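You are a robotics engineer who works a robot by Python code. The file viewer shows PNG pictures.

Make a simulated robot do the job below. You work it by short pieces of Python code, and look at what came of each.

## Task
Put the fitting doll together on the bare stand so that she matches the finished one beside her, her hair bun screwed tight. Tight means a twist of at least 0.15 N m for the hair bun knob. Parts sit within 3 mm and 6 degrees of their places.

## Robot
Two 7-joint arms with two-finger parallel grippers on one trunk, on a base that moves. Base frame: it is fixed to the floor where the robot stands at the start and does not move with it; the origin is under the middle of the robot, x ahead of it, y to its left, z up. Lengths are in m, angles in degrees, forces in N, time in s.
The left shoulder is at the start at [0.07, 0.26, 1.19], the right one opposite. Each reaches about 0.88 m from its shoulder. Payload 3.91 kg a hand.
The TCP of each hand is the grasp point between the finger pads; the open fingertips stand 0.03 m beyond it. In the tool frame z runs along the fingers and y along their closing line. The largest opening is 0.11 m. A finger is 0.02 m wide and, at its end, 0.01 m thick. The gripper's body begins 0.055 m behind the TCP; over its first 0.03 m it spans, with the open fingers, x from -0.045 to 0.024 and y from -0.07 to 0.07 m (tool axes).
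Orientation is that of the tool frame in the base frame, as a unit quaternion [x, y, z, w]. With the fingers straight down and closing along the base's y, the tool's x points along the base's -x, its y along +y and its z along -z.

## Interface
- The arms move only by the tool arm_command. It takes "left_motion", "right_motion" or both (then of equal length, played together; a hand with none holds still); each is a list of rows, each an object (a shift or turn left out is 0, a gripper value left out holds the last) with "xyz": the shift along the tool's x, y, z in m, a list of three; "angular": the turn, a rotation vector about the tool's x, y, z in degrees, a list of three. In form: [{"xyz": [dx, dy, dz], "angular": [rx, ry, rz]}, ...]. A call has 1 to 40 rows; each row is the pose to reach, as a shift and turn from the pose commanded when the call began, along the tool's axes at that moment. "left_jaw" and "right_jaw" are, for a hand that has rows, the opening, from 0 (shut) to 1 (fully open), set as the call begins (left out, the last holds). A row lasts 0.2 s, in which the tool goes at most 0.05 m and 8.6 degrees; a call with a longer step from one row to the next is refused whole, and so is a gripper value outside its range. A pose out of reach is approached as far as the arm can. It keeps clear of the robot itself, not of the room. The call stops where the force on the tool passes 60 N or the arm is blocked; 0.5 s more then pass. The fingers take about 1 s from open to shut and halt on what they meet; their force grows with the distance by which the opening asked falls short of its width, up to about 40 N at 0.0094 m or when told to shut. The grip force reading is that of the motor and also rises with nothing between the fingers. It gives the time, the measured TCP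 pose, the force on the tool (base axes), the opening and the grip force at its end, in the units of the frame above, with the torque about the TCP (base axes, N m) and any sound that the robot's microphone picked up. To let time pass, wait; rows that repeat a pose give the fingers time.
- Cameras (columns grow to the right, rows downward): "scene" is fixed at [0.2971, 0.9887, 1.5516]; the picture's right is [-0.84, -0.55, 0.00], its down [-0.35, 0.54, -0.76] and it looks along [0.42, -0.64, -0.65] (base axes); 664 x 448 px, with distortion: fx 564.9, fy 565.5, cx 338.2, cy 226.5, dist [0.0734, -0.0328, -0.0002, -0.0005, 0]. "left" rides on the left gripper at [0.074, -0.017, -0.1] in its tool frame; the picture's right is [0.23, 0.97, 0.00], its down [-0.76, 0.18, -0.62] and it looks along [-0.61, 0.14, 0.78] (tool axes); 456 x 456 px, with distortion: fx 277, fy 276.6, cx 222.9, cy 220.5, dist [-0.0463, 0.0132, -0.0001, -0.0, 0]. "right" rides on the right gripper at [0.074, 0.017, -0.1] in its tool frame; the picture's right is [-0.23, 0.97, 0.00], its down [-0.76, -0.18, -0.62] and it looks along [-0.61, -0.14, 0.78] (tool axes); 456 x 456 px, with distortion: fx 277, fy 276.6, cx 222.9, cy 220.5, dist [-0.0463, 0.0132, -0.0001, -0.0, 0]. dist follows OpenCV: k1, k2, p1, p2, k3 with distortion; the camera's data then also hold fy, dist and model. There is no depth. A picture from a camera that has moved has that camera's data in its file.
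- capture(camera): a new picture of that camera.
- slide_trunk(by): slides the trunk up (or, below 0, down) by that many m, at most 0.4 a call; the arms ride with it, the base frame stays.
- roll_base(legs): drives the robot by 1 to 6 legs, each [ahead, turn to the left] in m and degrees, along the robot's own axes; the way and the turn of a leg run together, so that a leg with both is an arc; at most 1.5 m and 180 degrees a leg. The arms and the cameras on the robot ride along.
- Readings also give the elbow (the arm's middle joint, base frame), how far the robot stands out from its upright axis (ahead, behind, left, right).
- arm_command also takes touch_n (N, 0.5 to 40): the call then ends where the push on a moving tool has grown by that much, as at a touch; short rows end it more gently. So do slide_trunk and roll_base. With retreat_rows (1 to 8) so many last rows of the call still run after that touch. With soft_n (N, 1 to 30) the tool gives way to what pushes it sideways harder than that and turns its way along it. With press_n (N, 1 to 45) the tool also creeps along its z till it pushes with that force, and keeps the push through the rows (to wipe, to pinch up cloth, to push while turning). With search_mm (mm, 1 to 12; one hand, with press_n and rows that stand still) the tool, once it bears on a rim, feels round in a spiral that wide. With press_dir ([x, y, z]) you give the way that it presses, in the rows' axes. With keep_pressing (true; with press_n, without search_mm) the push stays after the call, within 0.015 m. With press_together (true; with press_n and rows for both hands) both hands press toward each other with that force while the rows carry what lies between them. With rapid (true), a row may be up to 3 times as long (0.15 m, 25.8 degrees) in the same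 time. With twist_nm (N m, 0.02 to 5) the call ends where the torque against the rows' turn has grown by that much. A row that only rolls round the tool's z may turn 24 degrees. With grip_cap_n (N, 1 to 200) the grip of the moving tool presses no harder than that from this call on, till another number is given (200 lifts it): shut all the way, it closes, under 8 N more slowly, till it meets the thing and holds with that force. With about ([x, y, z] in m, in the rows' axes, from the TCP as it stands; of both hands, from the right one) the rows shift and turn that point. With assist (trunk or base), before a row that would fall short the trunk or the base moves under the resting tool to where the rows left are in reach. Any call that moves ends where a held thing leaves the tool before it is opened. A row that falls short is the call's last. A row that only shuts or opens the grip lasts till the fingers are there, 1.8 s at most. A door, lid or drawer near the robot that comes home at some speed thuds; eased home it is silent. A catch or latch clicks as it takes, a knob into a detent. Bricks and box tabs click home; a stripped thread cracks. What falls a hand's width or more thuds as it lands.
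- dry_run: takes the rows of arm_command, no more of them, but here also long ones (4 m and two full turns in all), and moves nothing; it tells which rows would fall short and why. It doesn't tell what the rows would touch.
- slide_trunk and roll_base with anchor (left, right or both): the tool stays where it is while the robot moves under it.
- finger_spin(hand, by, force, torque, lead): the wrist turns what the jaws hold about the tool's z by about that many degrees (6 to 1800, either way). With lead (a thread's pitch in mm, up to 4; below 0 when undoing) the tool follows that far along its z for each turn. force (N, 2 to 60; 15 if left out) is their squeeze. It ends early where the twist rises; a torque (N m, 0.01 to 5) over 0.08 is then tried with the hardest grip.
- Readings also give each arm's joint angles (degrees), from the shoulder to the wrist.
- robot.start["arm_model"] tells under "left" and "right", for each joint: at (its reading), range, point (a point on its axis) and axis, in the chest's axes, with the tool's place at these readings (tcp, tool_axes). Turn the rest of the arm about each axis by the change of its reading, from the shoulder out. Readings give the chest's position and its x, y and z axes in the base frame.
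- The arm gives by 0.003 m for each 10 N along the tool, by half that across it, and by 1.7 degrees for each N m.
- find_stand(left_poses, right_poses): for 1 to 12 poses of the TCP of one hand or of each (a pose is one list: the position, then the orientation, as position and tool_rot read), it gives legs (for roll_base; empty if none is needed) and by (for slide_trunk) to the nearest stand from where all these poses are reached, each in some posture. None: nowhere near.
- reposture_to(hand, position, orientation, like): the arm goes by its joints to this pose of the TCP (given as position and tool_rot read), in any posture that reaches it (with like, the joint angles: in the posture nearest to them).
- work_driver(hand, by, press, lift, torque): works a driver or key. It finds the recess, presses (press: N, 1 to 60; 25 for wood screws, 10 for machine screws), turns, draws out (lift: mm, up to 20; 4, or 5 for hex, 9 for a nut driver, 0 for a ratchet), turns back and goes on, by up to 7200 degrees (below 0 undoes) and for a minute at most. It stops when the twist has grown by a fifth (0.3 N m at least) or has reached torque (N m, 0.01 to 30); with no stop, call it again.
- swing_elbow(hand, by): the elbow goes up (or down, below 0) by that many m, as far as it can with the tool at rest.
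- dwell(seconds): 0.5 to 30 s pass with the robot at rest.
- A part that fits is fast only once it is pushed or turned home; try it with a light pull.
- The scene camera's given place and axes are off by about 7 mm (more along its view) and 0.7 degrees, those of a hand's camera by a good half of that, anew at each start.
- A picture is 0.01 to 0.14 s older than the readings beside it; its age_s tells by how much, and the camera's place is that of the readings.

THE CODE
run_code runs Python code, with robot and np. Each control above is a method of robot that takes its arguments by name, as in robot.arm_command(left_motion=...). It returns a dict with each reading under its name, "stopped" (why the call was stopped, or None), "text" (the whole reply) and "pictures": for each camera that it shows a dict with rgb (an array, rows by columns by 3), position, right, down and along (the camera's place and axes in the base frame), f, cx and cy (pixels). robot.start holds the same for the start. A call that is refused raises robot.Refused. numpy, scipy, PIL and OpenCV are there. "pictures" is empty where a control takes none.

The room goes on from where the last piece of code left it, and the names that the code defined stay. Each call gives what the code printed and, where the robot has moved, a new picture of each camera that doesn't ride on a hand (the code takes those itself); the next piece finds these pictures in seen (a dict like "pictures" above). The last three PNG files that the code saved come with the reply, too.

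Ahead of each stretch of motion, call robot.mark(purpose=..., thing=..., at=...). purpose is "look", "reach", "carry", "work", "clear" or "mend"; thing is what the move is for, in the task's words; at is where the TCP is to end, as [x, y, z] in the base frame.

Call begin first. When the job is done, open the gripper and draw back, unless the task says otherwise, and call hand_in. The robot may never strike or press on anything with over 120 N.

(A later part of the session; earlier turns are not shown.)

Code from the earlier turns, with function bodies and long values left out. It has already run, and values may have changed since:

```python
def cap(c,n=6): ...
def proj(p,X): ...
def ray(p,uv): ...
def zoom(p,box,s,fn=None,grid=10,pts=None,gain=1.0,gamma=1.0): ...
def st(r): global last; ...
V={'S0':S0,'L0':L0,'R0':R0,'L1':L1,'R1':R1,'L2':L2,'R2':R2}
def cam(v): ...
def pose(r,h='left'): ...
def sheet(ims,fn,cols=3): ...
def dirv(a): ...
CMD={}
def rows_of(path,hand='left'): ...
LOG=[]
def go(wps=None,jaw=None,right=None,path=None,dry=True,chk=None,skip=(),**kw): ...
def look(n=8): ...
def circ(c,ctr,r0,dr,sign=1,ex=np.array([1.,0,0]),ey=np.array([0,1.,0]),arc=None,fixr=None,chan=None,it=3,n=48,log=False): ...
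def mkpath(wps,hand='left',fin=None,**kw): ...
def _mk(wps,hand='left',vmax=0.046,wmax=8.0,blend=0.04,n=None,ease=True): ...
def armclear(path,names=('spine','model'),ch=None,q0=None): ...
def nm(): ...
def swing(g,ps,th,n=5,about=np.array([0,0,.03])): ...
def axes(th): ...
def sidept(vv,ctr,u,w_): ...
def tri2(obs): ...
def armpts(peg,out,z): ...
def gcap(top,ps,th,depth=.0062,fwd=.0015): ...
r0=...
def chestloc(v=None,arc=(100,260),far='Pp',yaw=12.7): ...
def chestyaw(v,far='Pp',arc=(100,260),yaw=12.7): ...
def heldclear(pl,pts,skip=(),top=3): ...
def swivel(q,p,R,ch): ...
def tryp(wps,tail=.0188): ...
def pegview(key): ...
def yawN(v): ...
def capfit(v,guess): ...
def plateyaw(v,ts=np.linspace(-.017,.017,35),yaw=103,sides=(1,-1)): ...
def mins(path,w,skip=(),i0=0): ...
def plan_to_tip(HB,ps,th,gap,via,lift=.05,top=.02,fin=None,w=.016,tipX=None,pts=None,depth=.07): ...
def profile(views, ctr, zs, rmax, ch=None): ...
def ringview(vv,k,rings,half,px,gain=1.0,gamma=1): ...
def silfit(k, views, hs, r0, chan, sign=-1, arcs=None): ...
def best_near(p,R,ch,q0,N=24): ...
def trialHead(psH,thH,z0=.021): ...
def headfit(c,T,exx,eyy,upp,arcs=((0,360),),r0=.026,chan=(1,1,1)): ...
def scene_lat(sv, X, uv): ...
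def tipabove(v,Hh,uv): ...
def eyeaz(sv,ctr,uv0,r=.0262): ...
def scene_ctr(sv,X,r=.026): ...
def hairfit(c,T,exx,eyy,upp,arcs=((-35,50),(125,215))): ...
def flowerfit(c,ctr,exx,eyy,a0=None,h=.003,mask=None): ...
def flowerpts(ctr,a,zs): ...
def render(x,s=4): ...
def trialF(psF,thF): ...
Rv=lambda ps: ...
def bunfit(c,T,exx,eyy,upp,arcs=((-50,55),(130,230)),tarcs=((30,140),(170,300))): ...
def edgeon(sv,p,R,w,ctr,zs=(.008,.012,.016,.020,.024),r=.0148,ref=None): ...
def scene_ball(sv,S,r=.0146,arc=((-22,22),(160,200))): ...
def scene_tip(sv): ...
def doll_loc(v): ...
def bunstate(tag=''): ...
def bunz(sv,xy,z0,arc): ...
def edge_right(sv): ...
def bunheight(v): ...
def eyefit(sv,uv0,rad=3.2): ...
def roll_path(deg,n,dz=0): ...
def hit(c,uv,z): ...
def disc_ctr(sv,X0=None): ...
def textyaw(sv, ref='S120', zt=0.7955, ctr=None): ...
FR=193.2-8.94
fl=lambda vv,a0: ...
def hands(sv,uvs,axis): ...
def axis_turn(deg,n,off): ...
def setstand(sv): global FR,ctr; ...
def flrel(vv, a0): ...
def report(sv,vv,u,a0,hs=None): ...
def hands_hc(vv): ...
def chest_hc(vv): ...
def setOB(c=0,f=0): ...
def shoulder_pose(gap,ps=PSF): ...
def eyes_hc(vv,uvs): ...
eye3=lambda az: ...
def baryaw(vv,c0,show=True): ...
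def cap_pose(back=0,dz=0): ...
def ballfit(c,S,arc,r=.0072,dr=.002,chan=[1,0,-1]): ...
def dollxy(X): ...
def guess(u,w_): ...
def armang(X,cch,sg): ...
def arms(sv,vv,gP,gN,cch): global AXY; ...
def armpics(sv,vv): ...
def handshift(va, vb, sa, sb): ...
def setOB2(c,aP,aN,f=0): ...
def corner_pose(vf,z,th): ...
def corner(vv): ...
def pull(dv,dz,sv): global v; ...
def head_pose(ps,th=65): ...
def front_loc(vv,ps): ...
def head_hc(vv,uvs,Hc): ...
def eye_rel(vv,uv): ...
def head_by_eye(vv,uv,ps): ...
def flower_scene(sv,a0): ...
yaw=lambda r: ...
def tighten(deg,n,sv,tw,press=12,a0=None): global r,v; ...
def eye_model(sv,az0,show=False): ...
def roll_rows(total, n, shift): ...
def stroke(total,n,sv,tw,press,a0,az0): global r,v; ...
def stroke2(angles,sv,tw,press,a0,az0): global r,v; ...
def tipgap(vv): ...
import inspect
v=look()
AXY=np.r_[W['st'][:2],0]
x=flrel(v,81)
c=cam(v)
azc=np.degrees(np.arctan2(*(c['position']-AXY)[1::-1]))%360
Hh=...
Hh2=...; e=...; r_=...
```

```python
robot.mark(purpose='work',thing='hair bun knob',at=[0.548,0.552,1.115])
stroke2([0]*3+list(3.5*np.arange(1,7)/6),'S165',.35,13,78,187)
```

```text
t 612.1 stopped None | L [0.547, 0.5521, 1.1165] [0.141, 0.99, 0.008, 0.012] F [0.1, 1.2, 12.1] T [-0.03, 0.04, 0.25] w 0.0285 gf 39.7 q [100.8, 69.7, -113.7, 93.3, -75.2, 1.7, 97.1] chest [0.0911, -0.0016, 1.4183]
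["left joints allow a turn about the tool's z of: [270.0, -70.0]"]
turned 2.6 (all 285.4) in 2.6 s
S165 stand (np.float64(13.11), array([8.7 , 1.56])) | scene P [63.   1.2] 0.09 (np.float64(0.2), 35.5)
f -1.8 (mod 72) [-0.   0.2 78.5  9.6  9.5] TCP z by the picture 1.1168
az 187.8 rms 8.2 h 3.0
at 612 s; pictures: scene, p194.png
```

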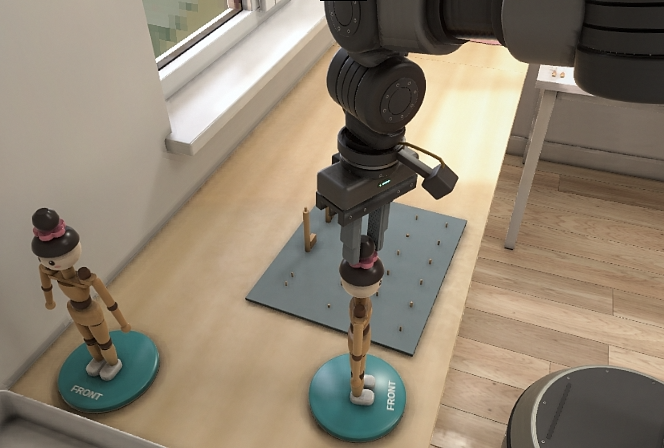

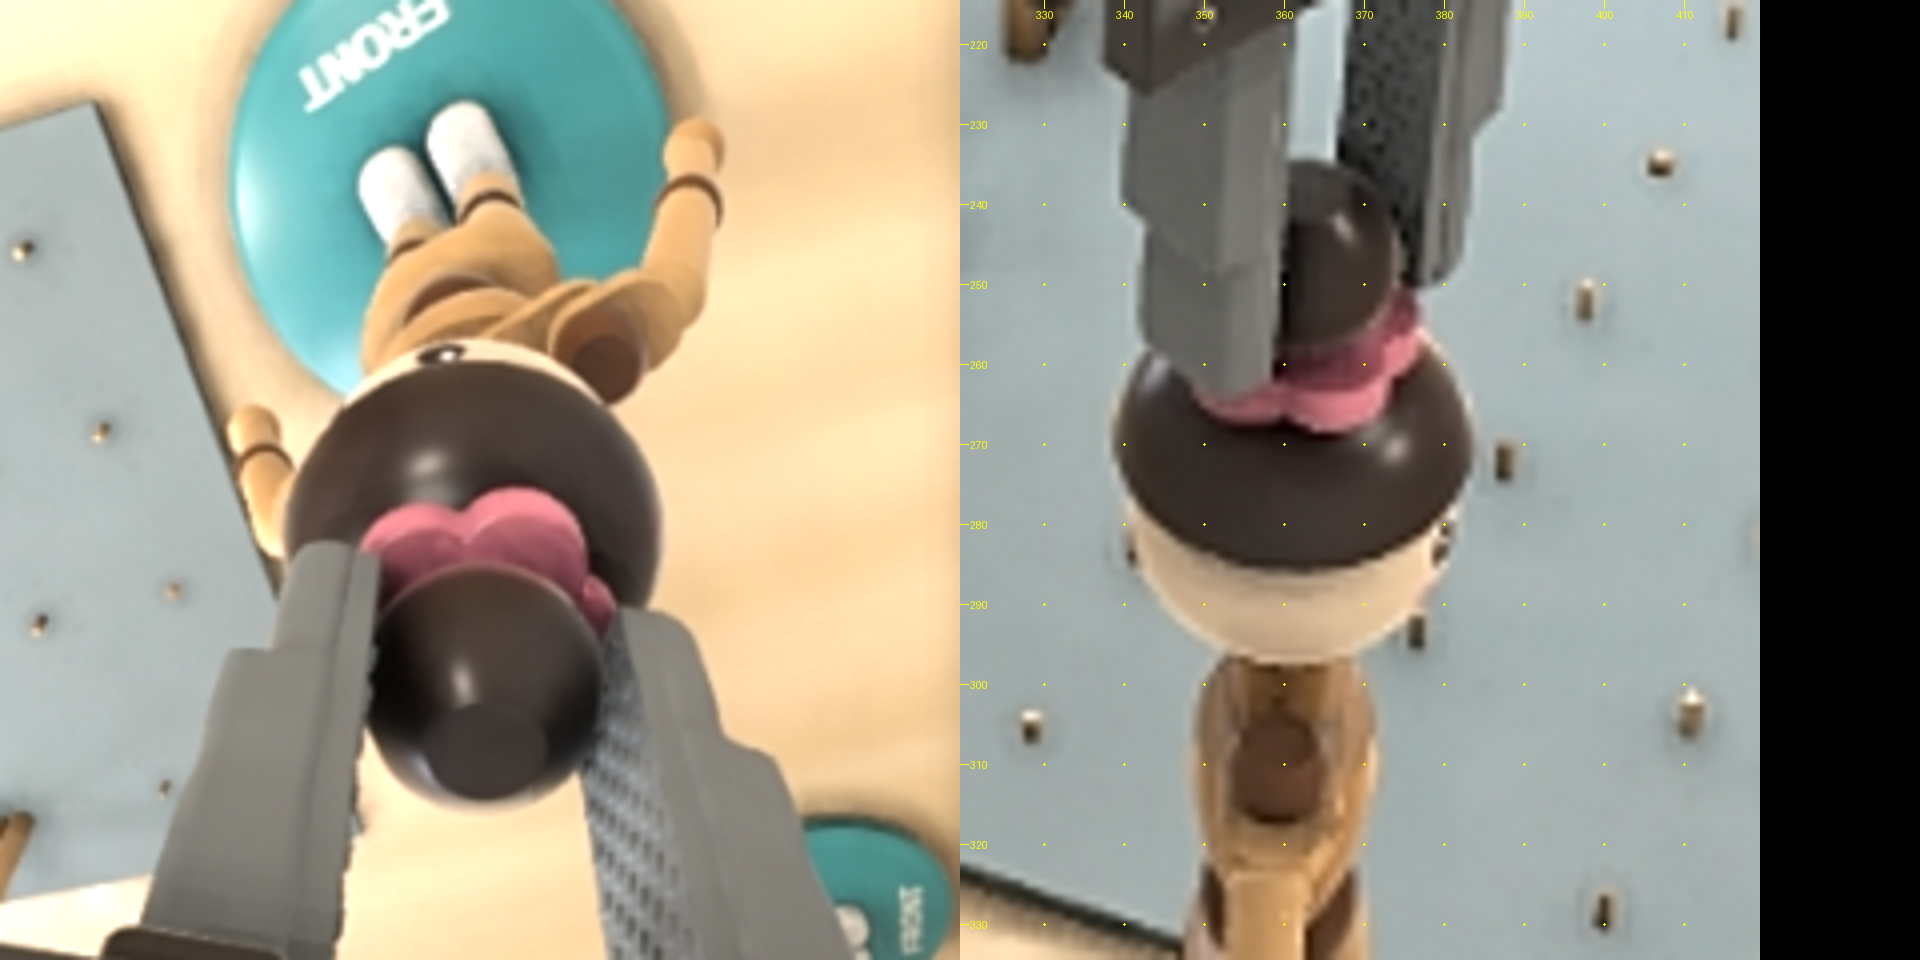

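```python
r0=robot.capture(camera='left'); print(r0['left_wrist_force'],r0['left_ft_torque'],r0['left_position'])
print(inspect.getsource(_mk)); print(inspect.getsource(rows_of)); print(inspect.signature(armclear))
print(CMD['left'])
```

```text
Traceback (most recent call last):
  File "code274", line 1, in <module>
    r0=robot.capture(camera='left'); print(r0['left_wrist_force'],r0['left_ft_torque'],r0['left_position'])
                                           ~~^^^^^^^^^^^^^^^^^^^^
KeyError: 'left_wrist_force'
at 612 s; pictures: none, as the robot has not moved
```

```python
robot.mark(purpose='clear',thing='hair bun knob',at=[0.547,0.552,1.119])
r=robot.arm_command(left_motion=[{'xyz':[0,0,-.0025],'angular':[0,0,0]},{'xyz':[0,0,-.0045],'angular':[0,0,-.3]}]); st(r); LOG.append(r)
p,R=pose(r); CMD['left']=dict(p=p,R=R,psi=yaw(r))
setOB2(1.5,1,2,-2)
wps=[(np.array([p[0],p[1],1.162]),None,None,.015),(np.array([.43,.50,1.19]),185,-12)]
pl=mkpath(wps,vmax=.035)
pl=[(p,R,CMD['left']['psi'])]*1+pl
for q in pl: print(np.round(q[0],4),round(q[2],1))
print(robot.dry_run(left_motion=rows_of(pl))['text'])
for w in (.045,.07,.11): print(w,mins(pl,w))
print(armclear(pl))
```

```text
t 612.6 stopped None | L [0.5472, 0.5525, 1.1165] [0.141, 0.99, 0.007, 0.011] F [-0.4, -2.6, 3.9] T [0.06, -0.09, 0.27] w 0.0285 gf 39.6 q [100.9, 69.8, -113.6, 93.4, -75.4, 1.8, 97.0] chest [0.0925, -0.0008, 1.4179]
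[0.5472 0.5525 1.1165] 163.8
[0.5472 0.5525 1.126 ] 163.8
[0.5472 0.5525 1.1482] 163.8
[0.5274 0.5436 1.1667] 167.4
[0.4992 0.531  1.1735] 172.5
[0.471  0.5183 1.1802] 177.6
[0.4498 0.5089 1.1853] 181.4
[0.4371 0.5032 1.1883] 183.7
[0.4314 0.5006 1.1897] 184.7
[0.43 0.5  1.19] 185.0
left hand would fall short: row 8, 9, 10 (row 8: joint 3, 5 at its end (1 is at the shoulder); short by 0.008 m and 1.0 degrees; another posture of the arm reaches the last pose; with assist the robot looks for a place from which the rows are in reach)
0.045 {'flowerD': (5.2, 1), 'bunD': (6.6, 1), 'hairD': (17.4, 1), 'spine': (18.2, 1), 'headD': (32.2, 1), 'neckD': (71.0, 1)}
0.07 {'flowerD': (15.6, 1), 'bunD': (19.1, 1), 'hairD': (23.2, 1), 'spine': (30.7, 1), 'headD': (34.6, 1), 'capN': (74.1, 1)}
0.11 {'flowerD': (35.2, 1), 'hairD': (37.1, 1), 'bunD': (39.1, 1), 'headD': (45.7, 1), 'spine': (50.7, 1), 'capN': (78.7, 1)}
arm clear {'spine': (105, 'fl', 0), 'model': (316, 'fl', 0)} end q [ 118.   90. -109.  135.  -84.   -3.  139.] min margin 0 err 28.5 elbow [0.19 0.64 1.42]
[(array([ 101.3614,   69.7849, -114.1151,   93.3642,  -75.3617,    2.0355,   96.96  ]), np.float64(2.3281331356299226e-16), np.float64(8.638342987881089)), (array([ 102.9889,   69.8916, -114.3426,   93.6968,  -76.6186,    2.6181,   97.0988]), np.float64(3.1251798258014764e-16), np.float64(7.381436225688958)), (array([ 106.389 ,   70.0606, -114.316 ,   94.2421,  -79.7364,    3.9457,   97.2685]), np.float64(5.868822824231961e-16), np.float64(4.263617343948084)), (array([ 110.1052,   74.0024, -113.4852,  101.6715,  -82.1252,    3.1859,  104.2879]), np.float64(3.006404856023809e-16), np.float64(1.874845456183408)), (array([ 112.648 ,   79.263 , -112.6646,  111.5016,  -83.1595,    1.0161,  114.14  ]), np.float64(1.3942541350162127e-16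), np.float64(0.8405294273973283)), (array([ 115.5108,   84.096 , -112.0644,  120.9522,  -84.    ,   -0.9174,  124.0529]), np.float64(0.00487770552022828), np.float64(0.0)), (array([ 117.8615,   87.4143, -111.5575,  127.939 ,  -84.    ,   -2.0396,  131.7098]), np.float64(0.015562680368969399), np.float64(0.0)), (array([ 118.9387,   89.2578, -110.7287,  132.1488,  -84.    ,   -2.4711,  136.4717]), np.float64(0.023629218890272728), np.float64(0.0)), (array([ 118.9307,   90.0324, -109.8251,  134.0352,  -84.    ,   -2.5817,  138.6417]), np.float64(0.027537590864923626), np.float64(0.0)), (array([ 118.408 ,   90.2202, -109.0784,  134.5086,  -84.    ,   -2.6011,  139.1896]), np.float64(0.028505952787915522), np.float64(0.0))]
at 613 s; pictures: scene
```

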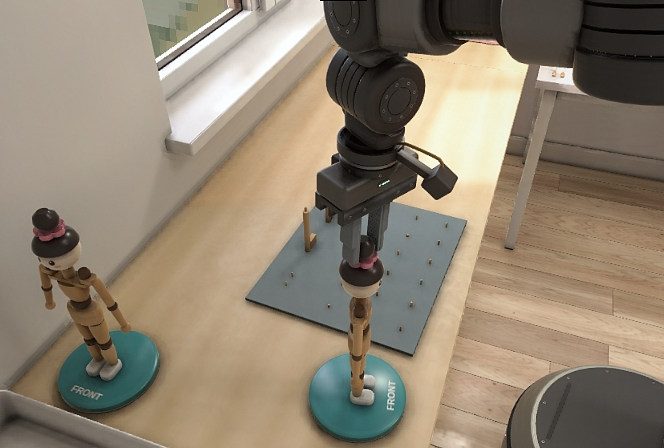

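```python
p,R=CMD['left']['p'],CMD['left']['R']
cands={}
for name,(mid,end,ps,th) in dict(a=(1.150,(.43,.52,1.15),180,-12),b=(1.150,(.42,.53,1.16),180,-25),c=(1.15,(.42,.50,1.15),190,-25),d=(1.15,(.42,.50,1.13),190,-30)).items():
    wps=[(np.array([p[0]-.004,p[1],mid]),None,None,.02),(np.array(end),ps,th)]
    pl=mkpath(wps,vmax=.035)
    up=np.array([0,0,.0015]); pl=[(p+up,R,CMD['left']['psi'])]*3+pl
    cands[name]=pl
    print(name,len(pl),robot.dry_run(left_motion=rows_of(pl))['text'])
    print('  ',mins(pl,.09,i0=4)); o=armclear(pl)
    cp=pl[-1][0]+pl[-1][1]@np.array([.074,-.017,-.1]); Rm=pl[-1][1]
    for z in (1.109,1.045,.91,.80):
        d=Rm.T@(AXY+[0,0,z]-cp); rr,dd,aa=np.array([.23,.97,0]),np.array([-.76,.18,-.62]),np.array([-.61,.14,.78]); print('   z',z,'px',round(222.9+277*d@rr/(d@aa)),round(220.5+277*d@dd/(d@aa)),end='')
    print()
```

```text
a 11 every row is in reach
   {'bunD': (27.7, 5), 'flowerD': (29.4, 4), 'hairD': (39.0, 4), 'spine': (39.7, 5), 'headD': (50.4, 4), 'capP': (88.7, 4)}
arm clear {'spine': (107, 'fl', 0), 'model': (316, 'fl', 0)} end q [ 109.   93. -110.  129.  -81.   -8.  125.] min margin 3 err 0.0 elbow [0.17 0.64 1.41]
   z 1.109 px 231 271   z 1.045 px 233 217   z 0.91 px 235 141   z 0.8 px 237 101
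b 11 every row is in reach
   {'bunD': (28.3, 4), 'flowerD': (30.0, 4), 'hairD': (39.8, 4), 'spine': (40.0, 4), 'headD': (51.3, 4), 'capP': (89.5, 4)}
arm clear {'spine': (107, 'fl', 0), 'model': (316, 'fl', 0)} end q [ 108.  105. -106.  134.  -72.  -14.  116.] min margin 5 err 0.0 elbow [0.1  0.63 1.39]
   z 1.109 px 223 233   z 1.045 px 229 178   z 0.91 px 238 92   z 0.8 px 244 41
c 12 every row is in reach
   {'bunD': (25.6, 5), 'flowerD': (29.4, 4), 'spine': (38.1, 5), 'hairD': (39.1, 4), 'headD': (50.5, 4), 'capP': (88.8, 4)}
arm clear {'spine': (107, 'fl', 0), 'model': (316, 'fl', 0)} end q [ 105.   99. -109.  141.  -73.  -24.  138.] min margin 3 err 0.0 elbow [0.14 0.64 1.4 ]
   z 1.109 px 228 246   z 1.045 px 233 191   z 0.91 px 241 104   z 0.8 px 246 52
d 13 every row is in reach
   {'bunD': (23.8, 5), 'flowerD': (28.9, 4), 'spine': (36.0, 5), 'hairD': (38.1, 4), 'headD': (49.5, 4), 'capP': (87.6, 4)}
arm clear {'spine': (107, 'fl', 0), 'model': (316, 'fl', 0)} end q [ 101.  102. -113.  140.  -60.  -32.  129.] min margin 4 err 0.0 elbow [0.11 0.63 1.4 ]
   z 1.109 px 227 253   z 1.045 px 234 194   z 0.91 px 245 96   z 0.8 px 252 35
at 613 s; pictures: scene
```

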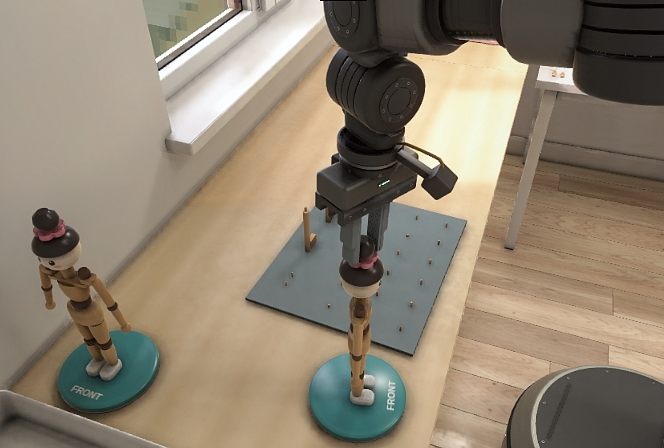

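```python
p,R=CMD['left']['p'],CMD['left']['R']
for end in [(.405,.495,1.13),(.42,.50,1.13)]:
    wps=[(np.array([p[0]-.004,p[1],1.152]),None,None,.02),(np.array(end),190,-30)]
    pl=[(p+[0,0,.0015],R,CMD['left']['psi'])]*3+mkpath(wps,vmax=.035)
    t=robot.dry_run(left_motion=rows_of(pl))['text']; print(end,t)
    if 'every row' in t: break
print(mins(pl,.09,i0=4)); o=armclear(pl)
robot.mark(purpose='clear',thing='hair bun knob',at=list(end))
r=go(path=pl,jaw=.11)
v=look(); V['S166']=cap('scene',8); arms('S166',None,(64,2),None,1.5)
e,az=eye_model('S166',187); print('az %.1f rms %.1f'%(az,e),'h %.1f'%(az+21.6-FR))
zoom(V[v],(120,0,360,300),4,nm(),grid=10,gain=1.1)
sheet([zoom(V['S166'],(305,205,425,447),4,None,grid=0,gain=1.3),zoom(V['S166'],(25,190,165,432),4,None,grid=0,gain=1.3)],nm())
```

```text
(0.405, 0.495, 1.13) every row is in reach
{'bunD': (24.8, 5), 'flowerD': (29.3, 4), 'spine': (37.1, 5), 'hairD': (38.6, 4), 'headD': (50.0, 4), 'capP': (88.1, 4)}
arm clear {'spine': (107, 'fl', 0), 'model': (316, 'fl', 0)} end q [ 101.  104. -113.  143.  -61.  -33.  129.] min margin 1 err 0.0 elbow [0.1  0.63 1.39]
t 615.5 stopped None | L [0.4042, 0.4951, 1.1286] [-0.083, 0.963, 0.021, 0.257] F [0.4, -0.9, -0.6] T [0.01, -0.01, 0.03] w 0.1095 gf 0.0 q [107.0, 105.2, -119.0, 142.5, -62.1, -33.3, 128.2] chest [0.0921, 0.0016, 1.4217]
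  >> ["left joints allow a turn about the tool's z of: [300.0, -40.0]"]
   read-cmd mm [-0.8  0.1 -1.4] deg [-0.15  0.1  -0.18] rows 13
S166 stand (np.float64(12.48), array([8.41, 1.5 ])) | scene P [63.3  1.5] 0.19 (np.float64(1.2), 35.8)
az 187.5 rms 7.0 h 3.4
at 616 s; pictures: scene, p195.png, p196.png
```

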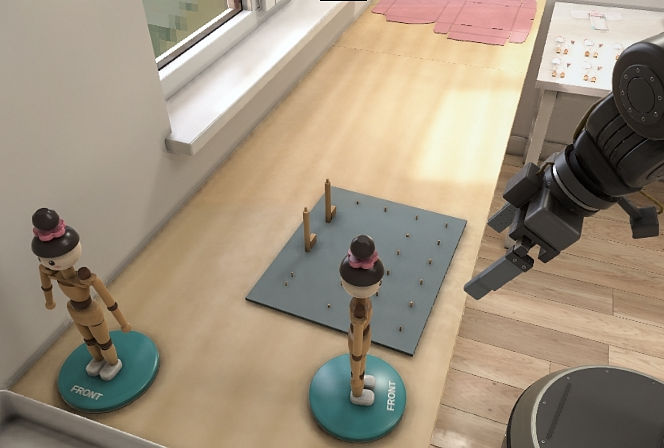

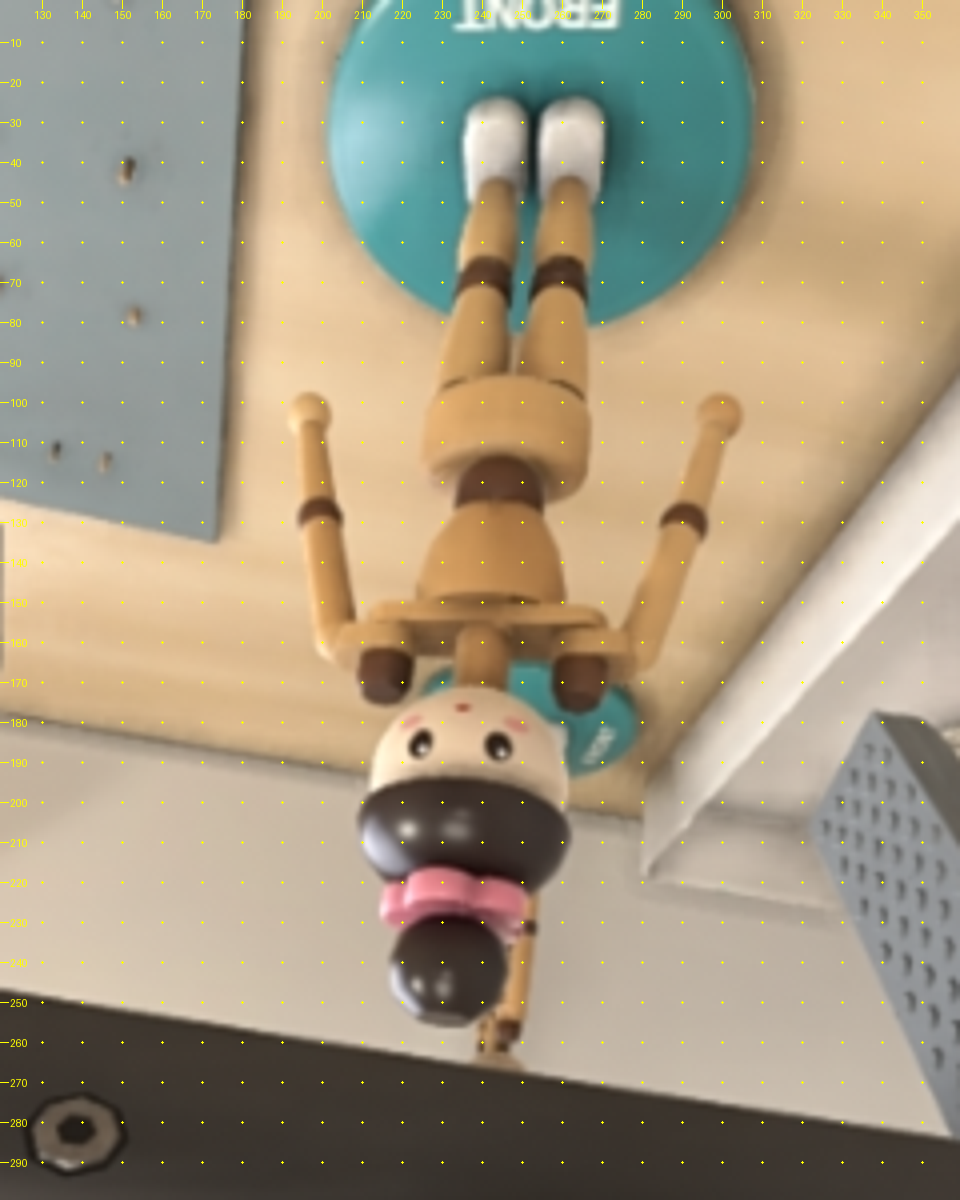

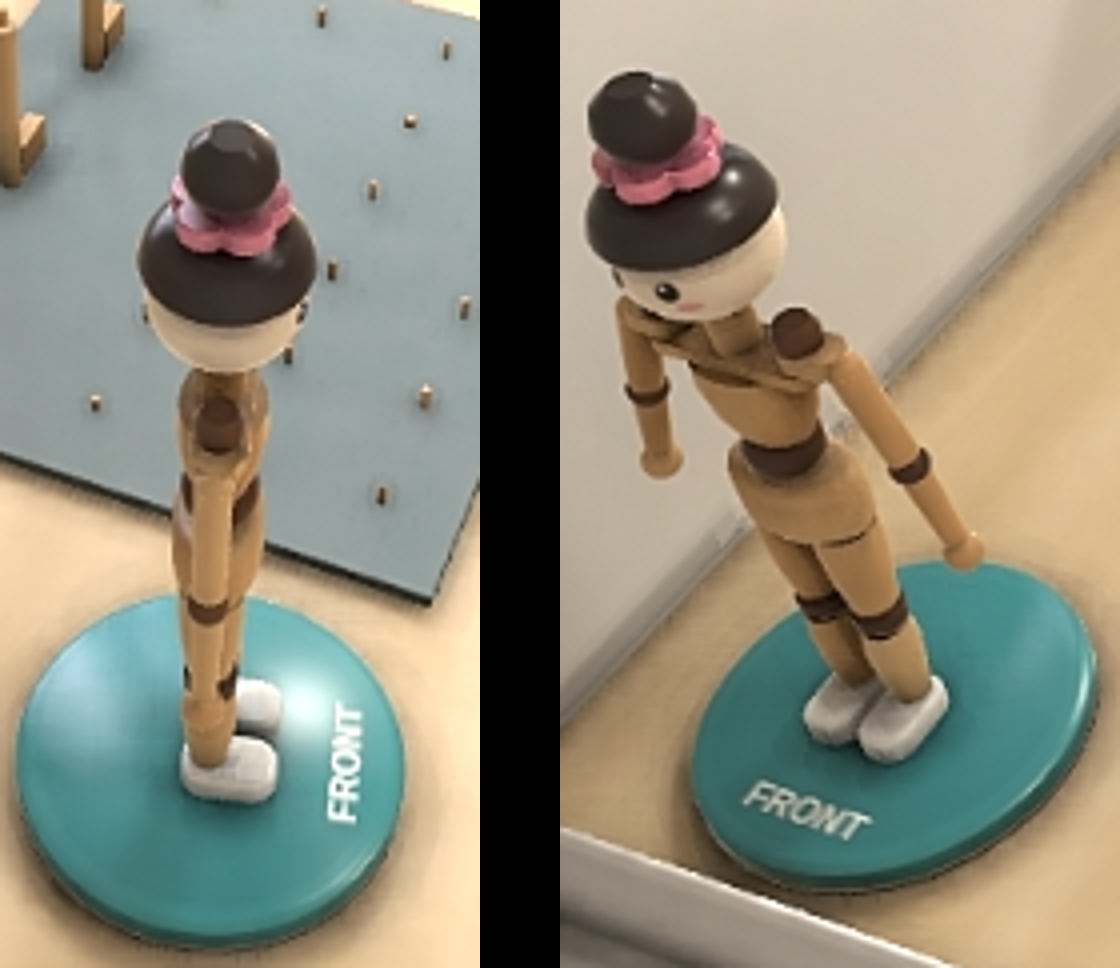

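```python
c=cam(v); print('FR',FR,'cam az',np.degrees(np.arctan2(*(c['position']-AXY)[1::-1]))%360)
for uv in [(224.5,185.3),(243.8,185.8)]:
    try: print(head_by_eye(v,uv,FR-180))
    except Exception as e: print('ERR',e)
E=eyes_hc(v,[(224.5,185.3),(243.8,185.8)]); print(E)
Hh=AXY+[0,0,1.0585]
for dr in (.003,.001): Hh,r_,e=circ(c,Hh,.0278,dr,sign=1,arc=[(FR-65,FR+65)],log=True,n=120,fixr=.0278)
print('hair ctr',Hh,e)
Cc=np.r_[Hh[:2],1.045]; azs=[]
for e_ in E:
    d=ray(c,e_[:2]); d/=np.linalg.norm(d); o=c['position']-Cc; b=d@o; X=o+(-b-np.sqrt(b*b-o@o+.0264**2))*d; azs.append(np.degrees(np.arctan2(X[1],X[0]))%360); print(np.round(X*1e3,1),azs[-1])
print('head by both eyes',np.mean(azs)-FR)
def lineaz(a,b,z):
    A,B=hit(c,np.array(a),z),hit(c,np.array(b),z); d=B-A; return round((np.degrees(np.arctan2(d[1],d[0]))+90-FR+90)%180-90,1),round(np.linalg.norm(d)*1e3,1),np.round(dollxy((A+B)/2),1)
print('hands',lineaz((197,102.7),(299.3,102.8),.914))
print('knees',lineaz((240.3,68.5),(259.4,68.5),.85))
zoom(V[v],(185,0,315,140),8,nm(),grid=10,gain=1.1); zoom(V[v],(190,140,290,262),8,nm(),grid=10,gain=1.3)
print('flower scene',flower_scene('S166',79))
try: arms('S166',v,(64,2),(-64,-2),1.5)
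except Exception as e: print('ERR',e)
```

```text
FR 205.67999999999998 cam az 200.78162184581572
(array([224.7, 185.4]), 'r 23.7', 'h 51.0')
(array([244.1, 186.1]), 'r 22.9', 'h 2.3')
[[224.7063 185.4039   4.9846   7.1959]
 [244.1136 186.0933   6.2863   7.0586]]
hair ctr [0.5457 0.5534 1.0585] 0.21214483186549482
[-16.5 -20.4   2.6] 230.95814208375006
[-26.   -3.9   2.9] 188.48176396226967
head by both eyes 4.039953023009872
hands (np.float64(1.8), np.float64(127.5), array([1. , 0.6]))
knees (np.float64(0.7), np.float64(25.7), array([ 0.1, -2.1]))
flower [-1.16  1.37 77.35  8.72 10.01] mod72 5.3 e 0.12 70
flower scene [-1.1605  1.3689 77.3457  8.7183 10.0056]
S166 stand (np.float64(12.48), array([8.41, 1.5 ])) | scene P [63.3  1.5] 0.19 (np.float64(1.2), 35.8)
  hand cam N [-63.2  -3. ] 0.1 (np.float64(3.7), 35.8)
  hand cam P [65.1  0.3] 0.05 (np.float64(-0.6), 37.6)
at 616 s; pictures: p197.png, p198.png
```

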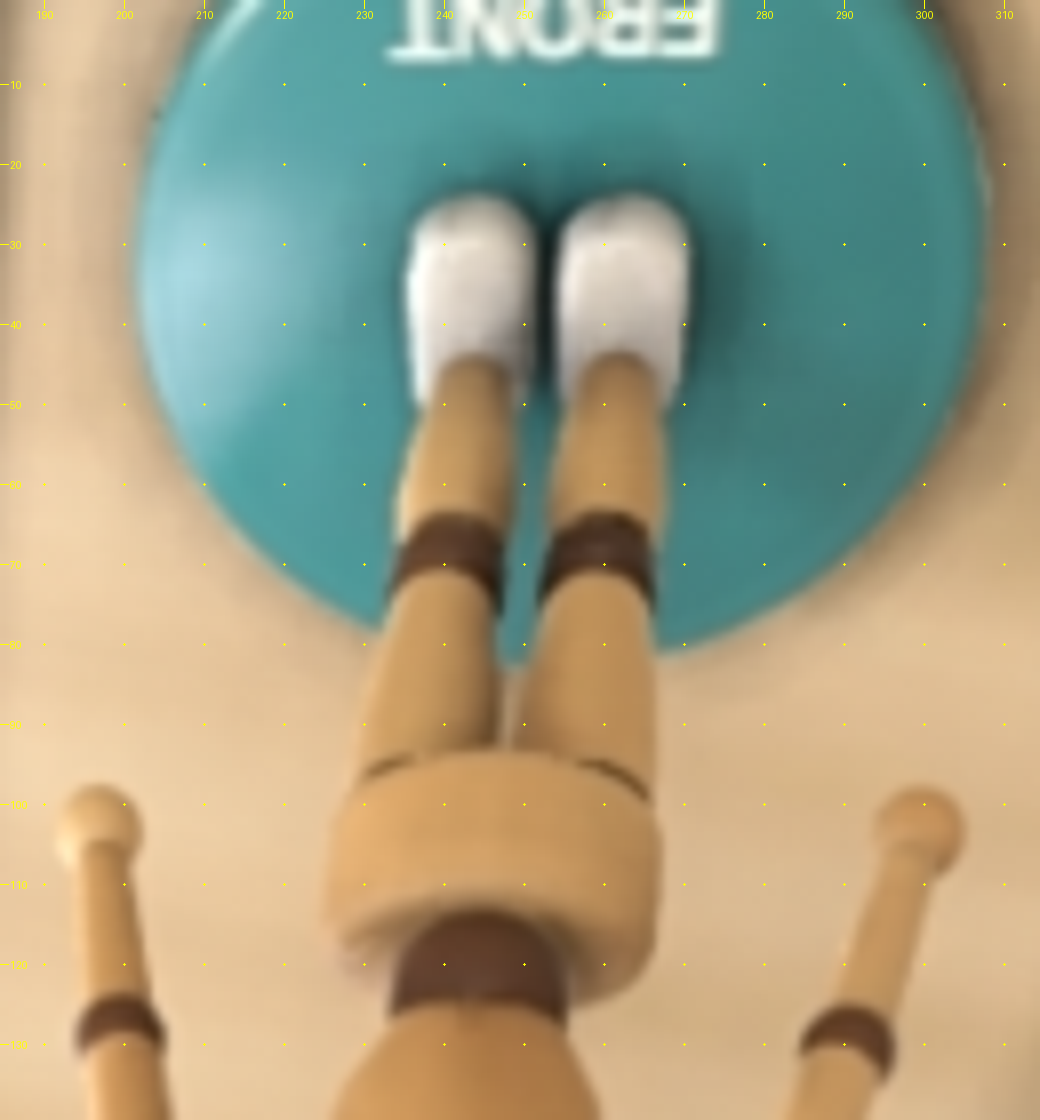

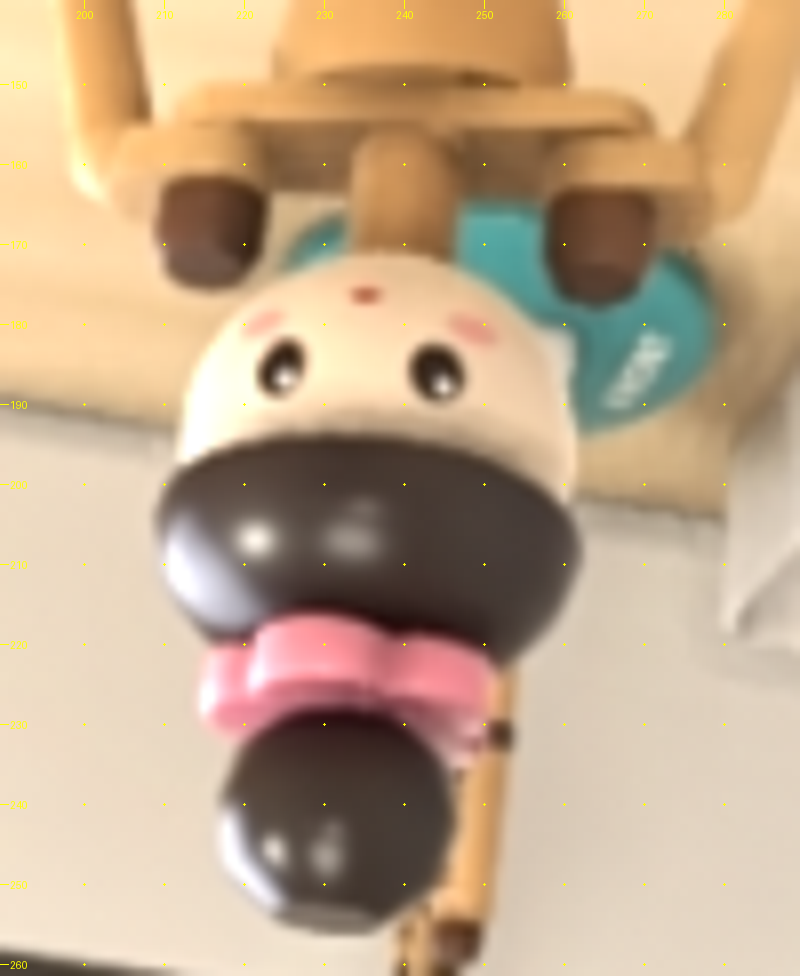

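```python
c=cam('S166'); M=np.array([.9086,.7264,0]); ims=[]
for A,box in ((AXY,(325,225,400,345)),(M,(18,198,103,318))):
    pts=[]
    for z,rr in ((1.109,.006),(1.0853,.0185),(1.0575,.028)):
        pts+=[proj(c,A+[0,0,z]+rr*dirv(a)) for a in range(0,360,20)]
    ims.append(zoom(V['S166'],box,8,None,grid=0,gain=1.5,pts=pts))
sheet(ims,nm())
```

```text
at 616 s; pictures: p199.png
```

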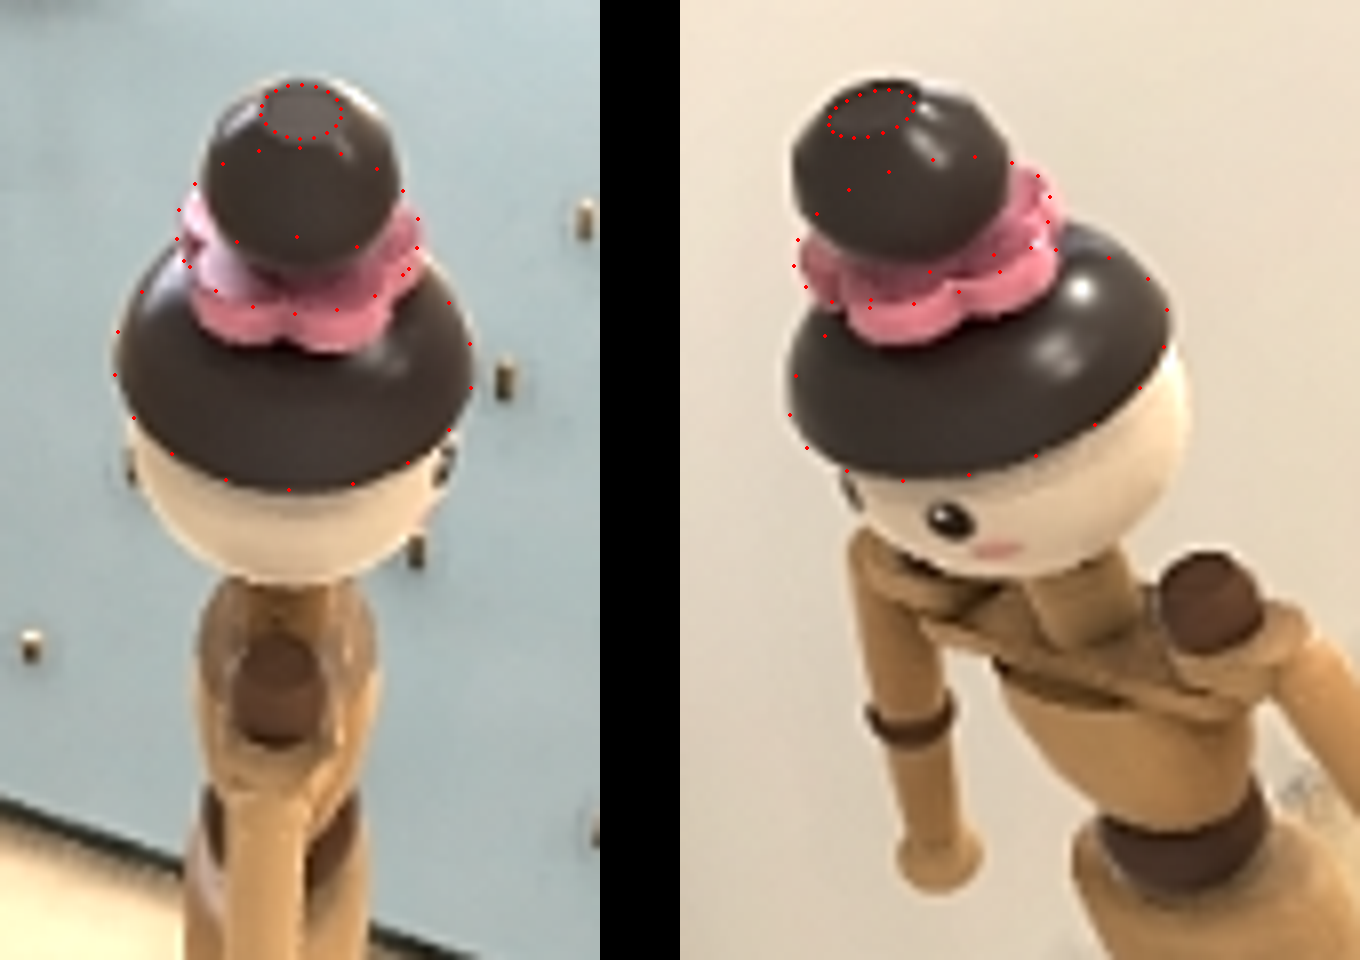

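Request:
hand_in()

```text
Handed in.
```

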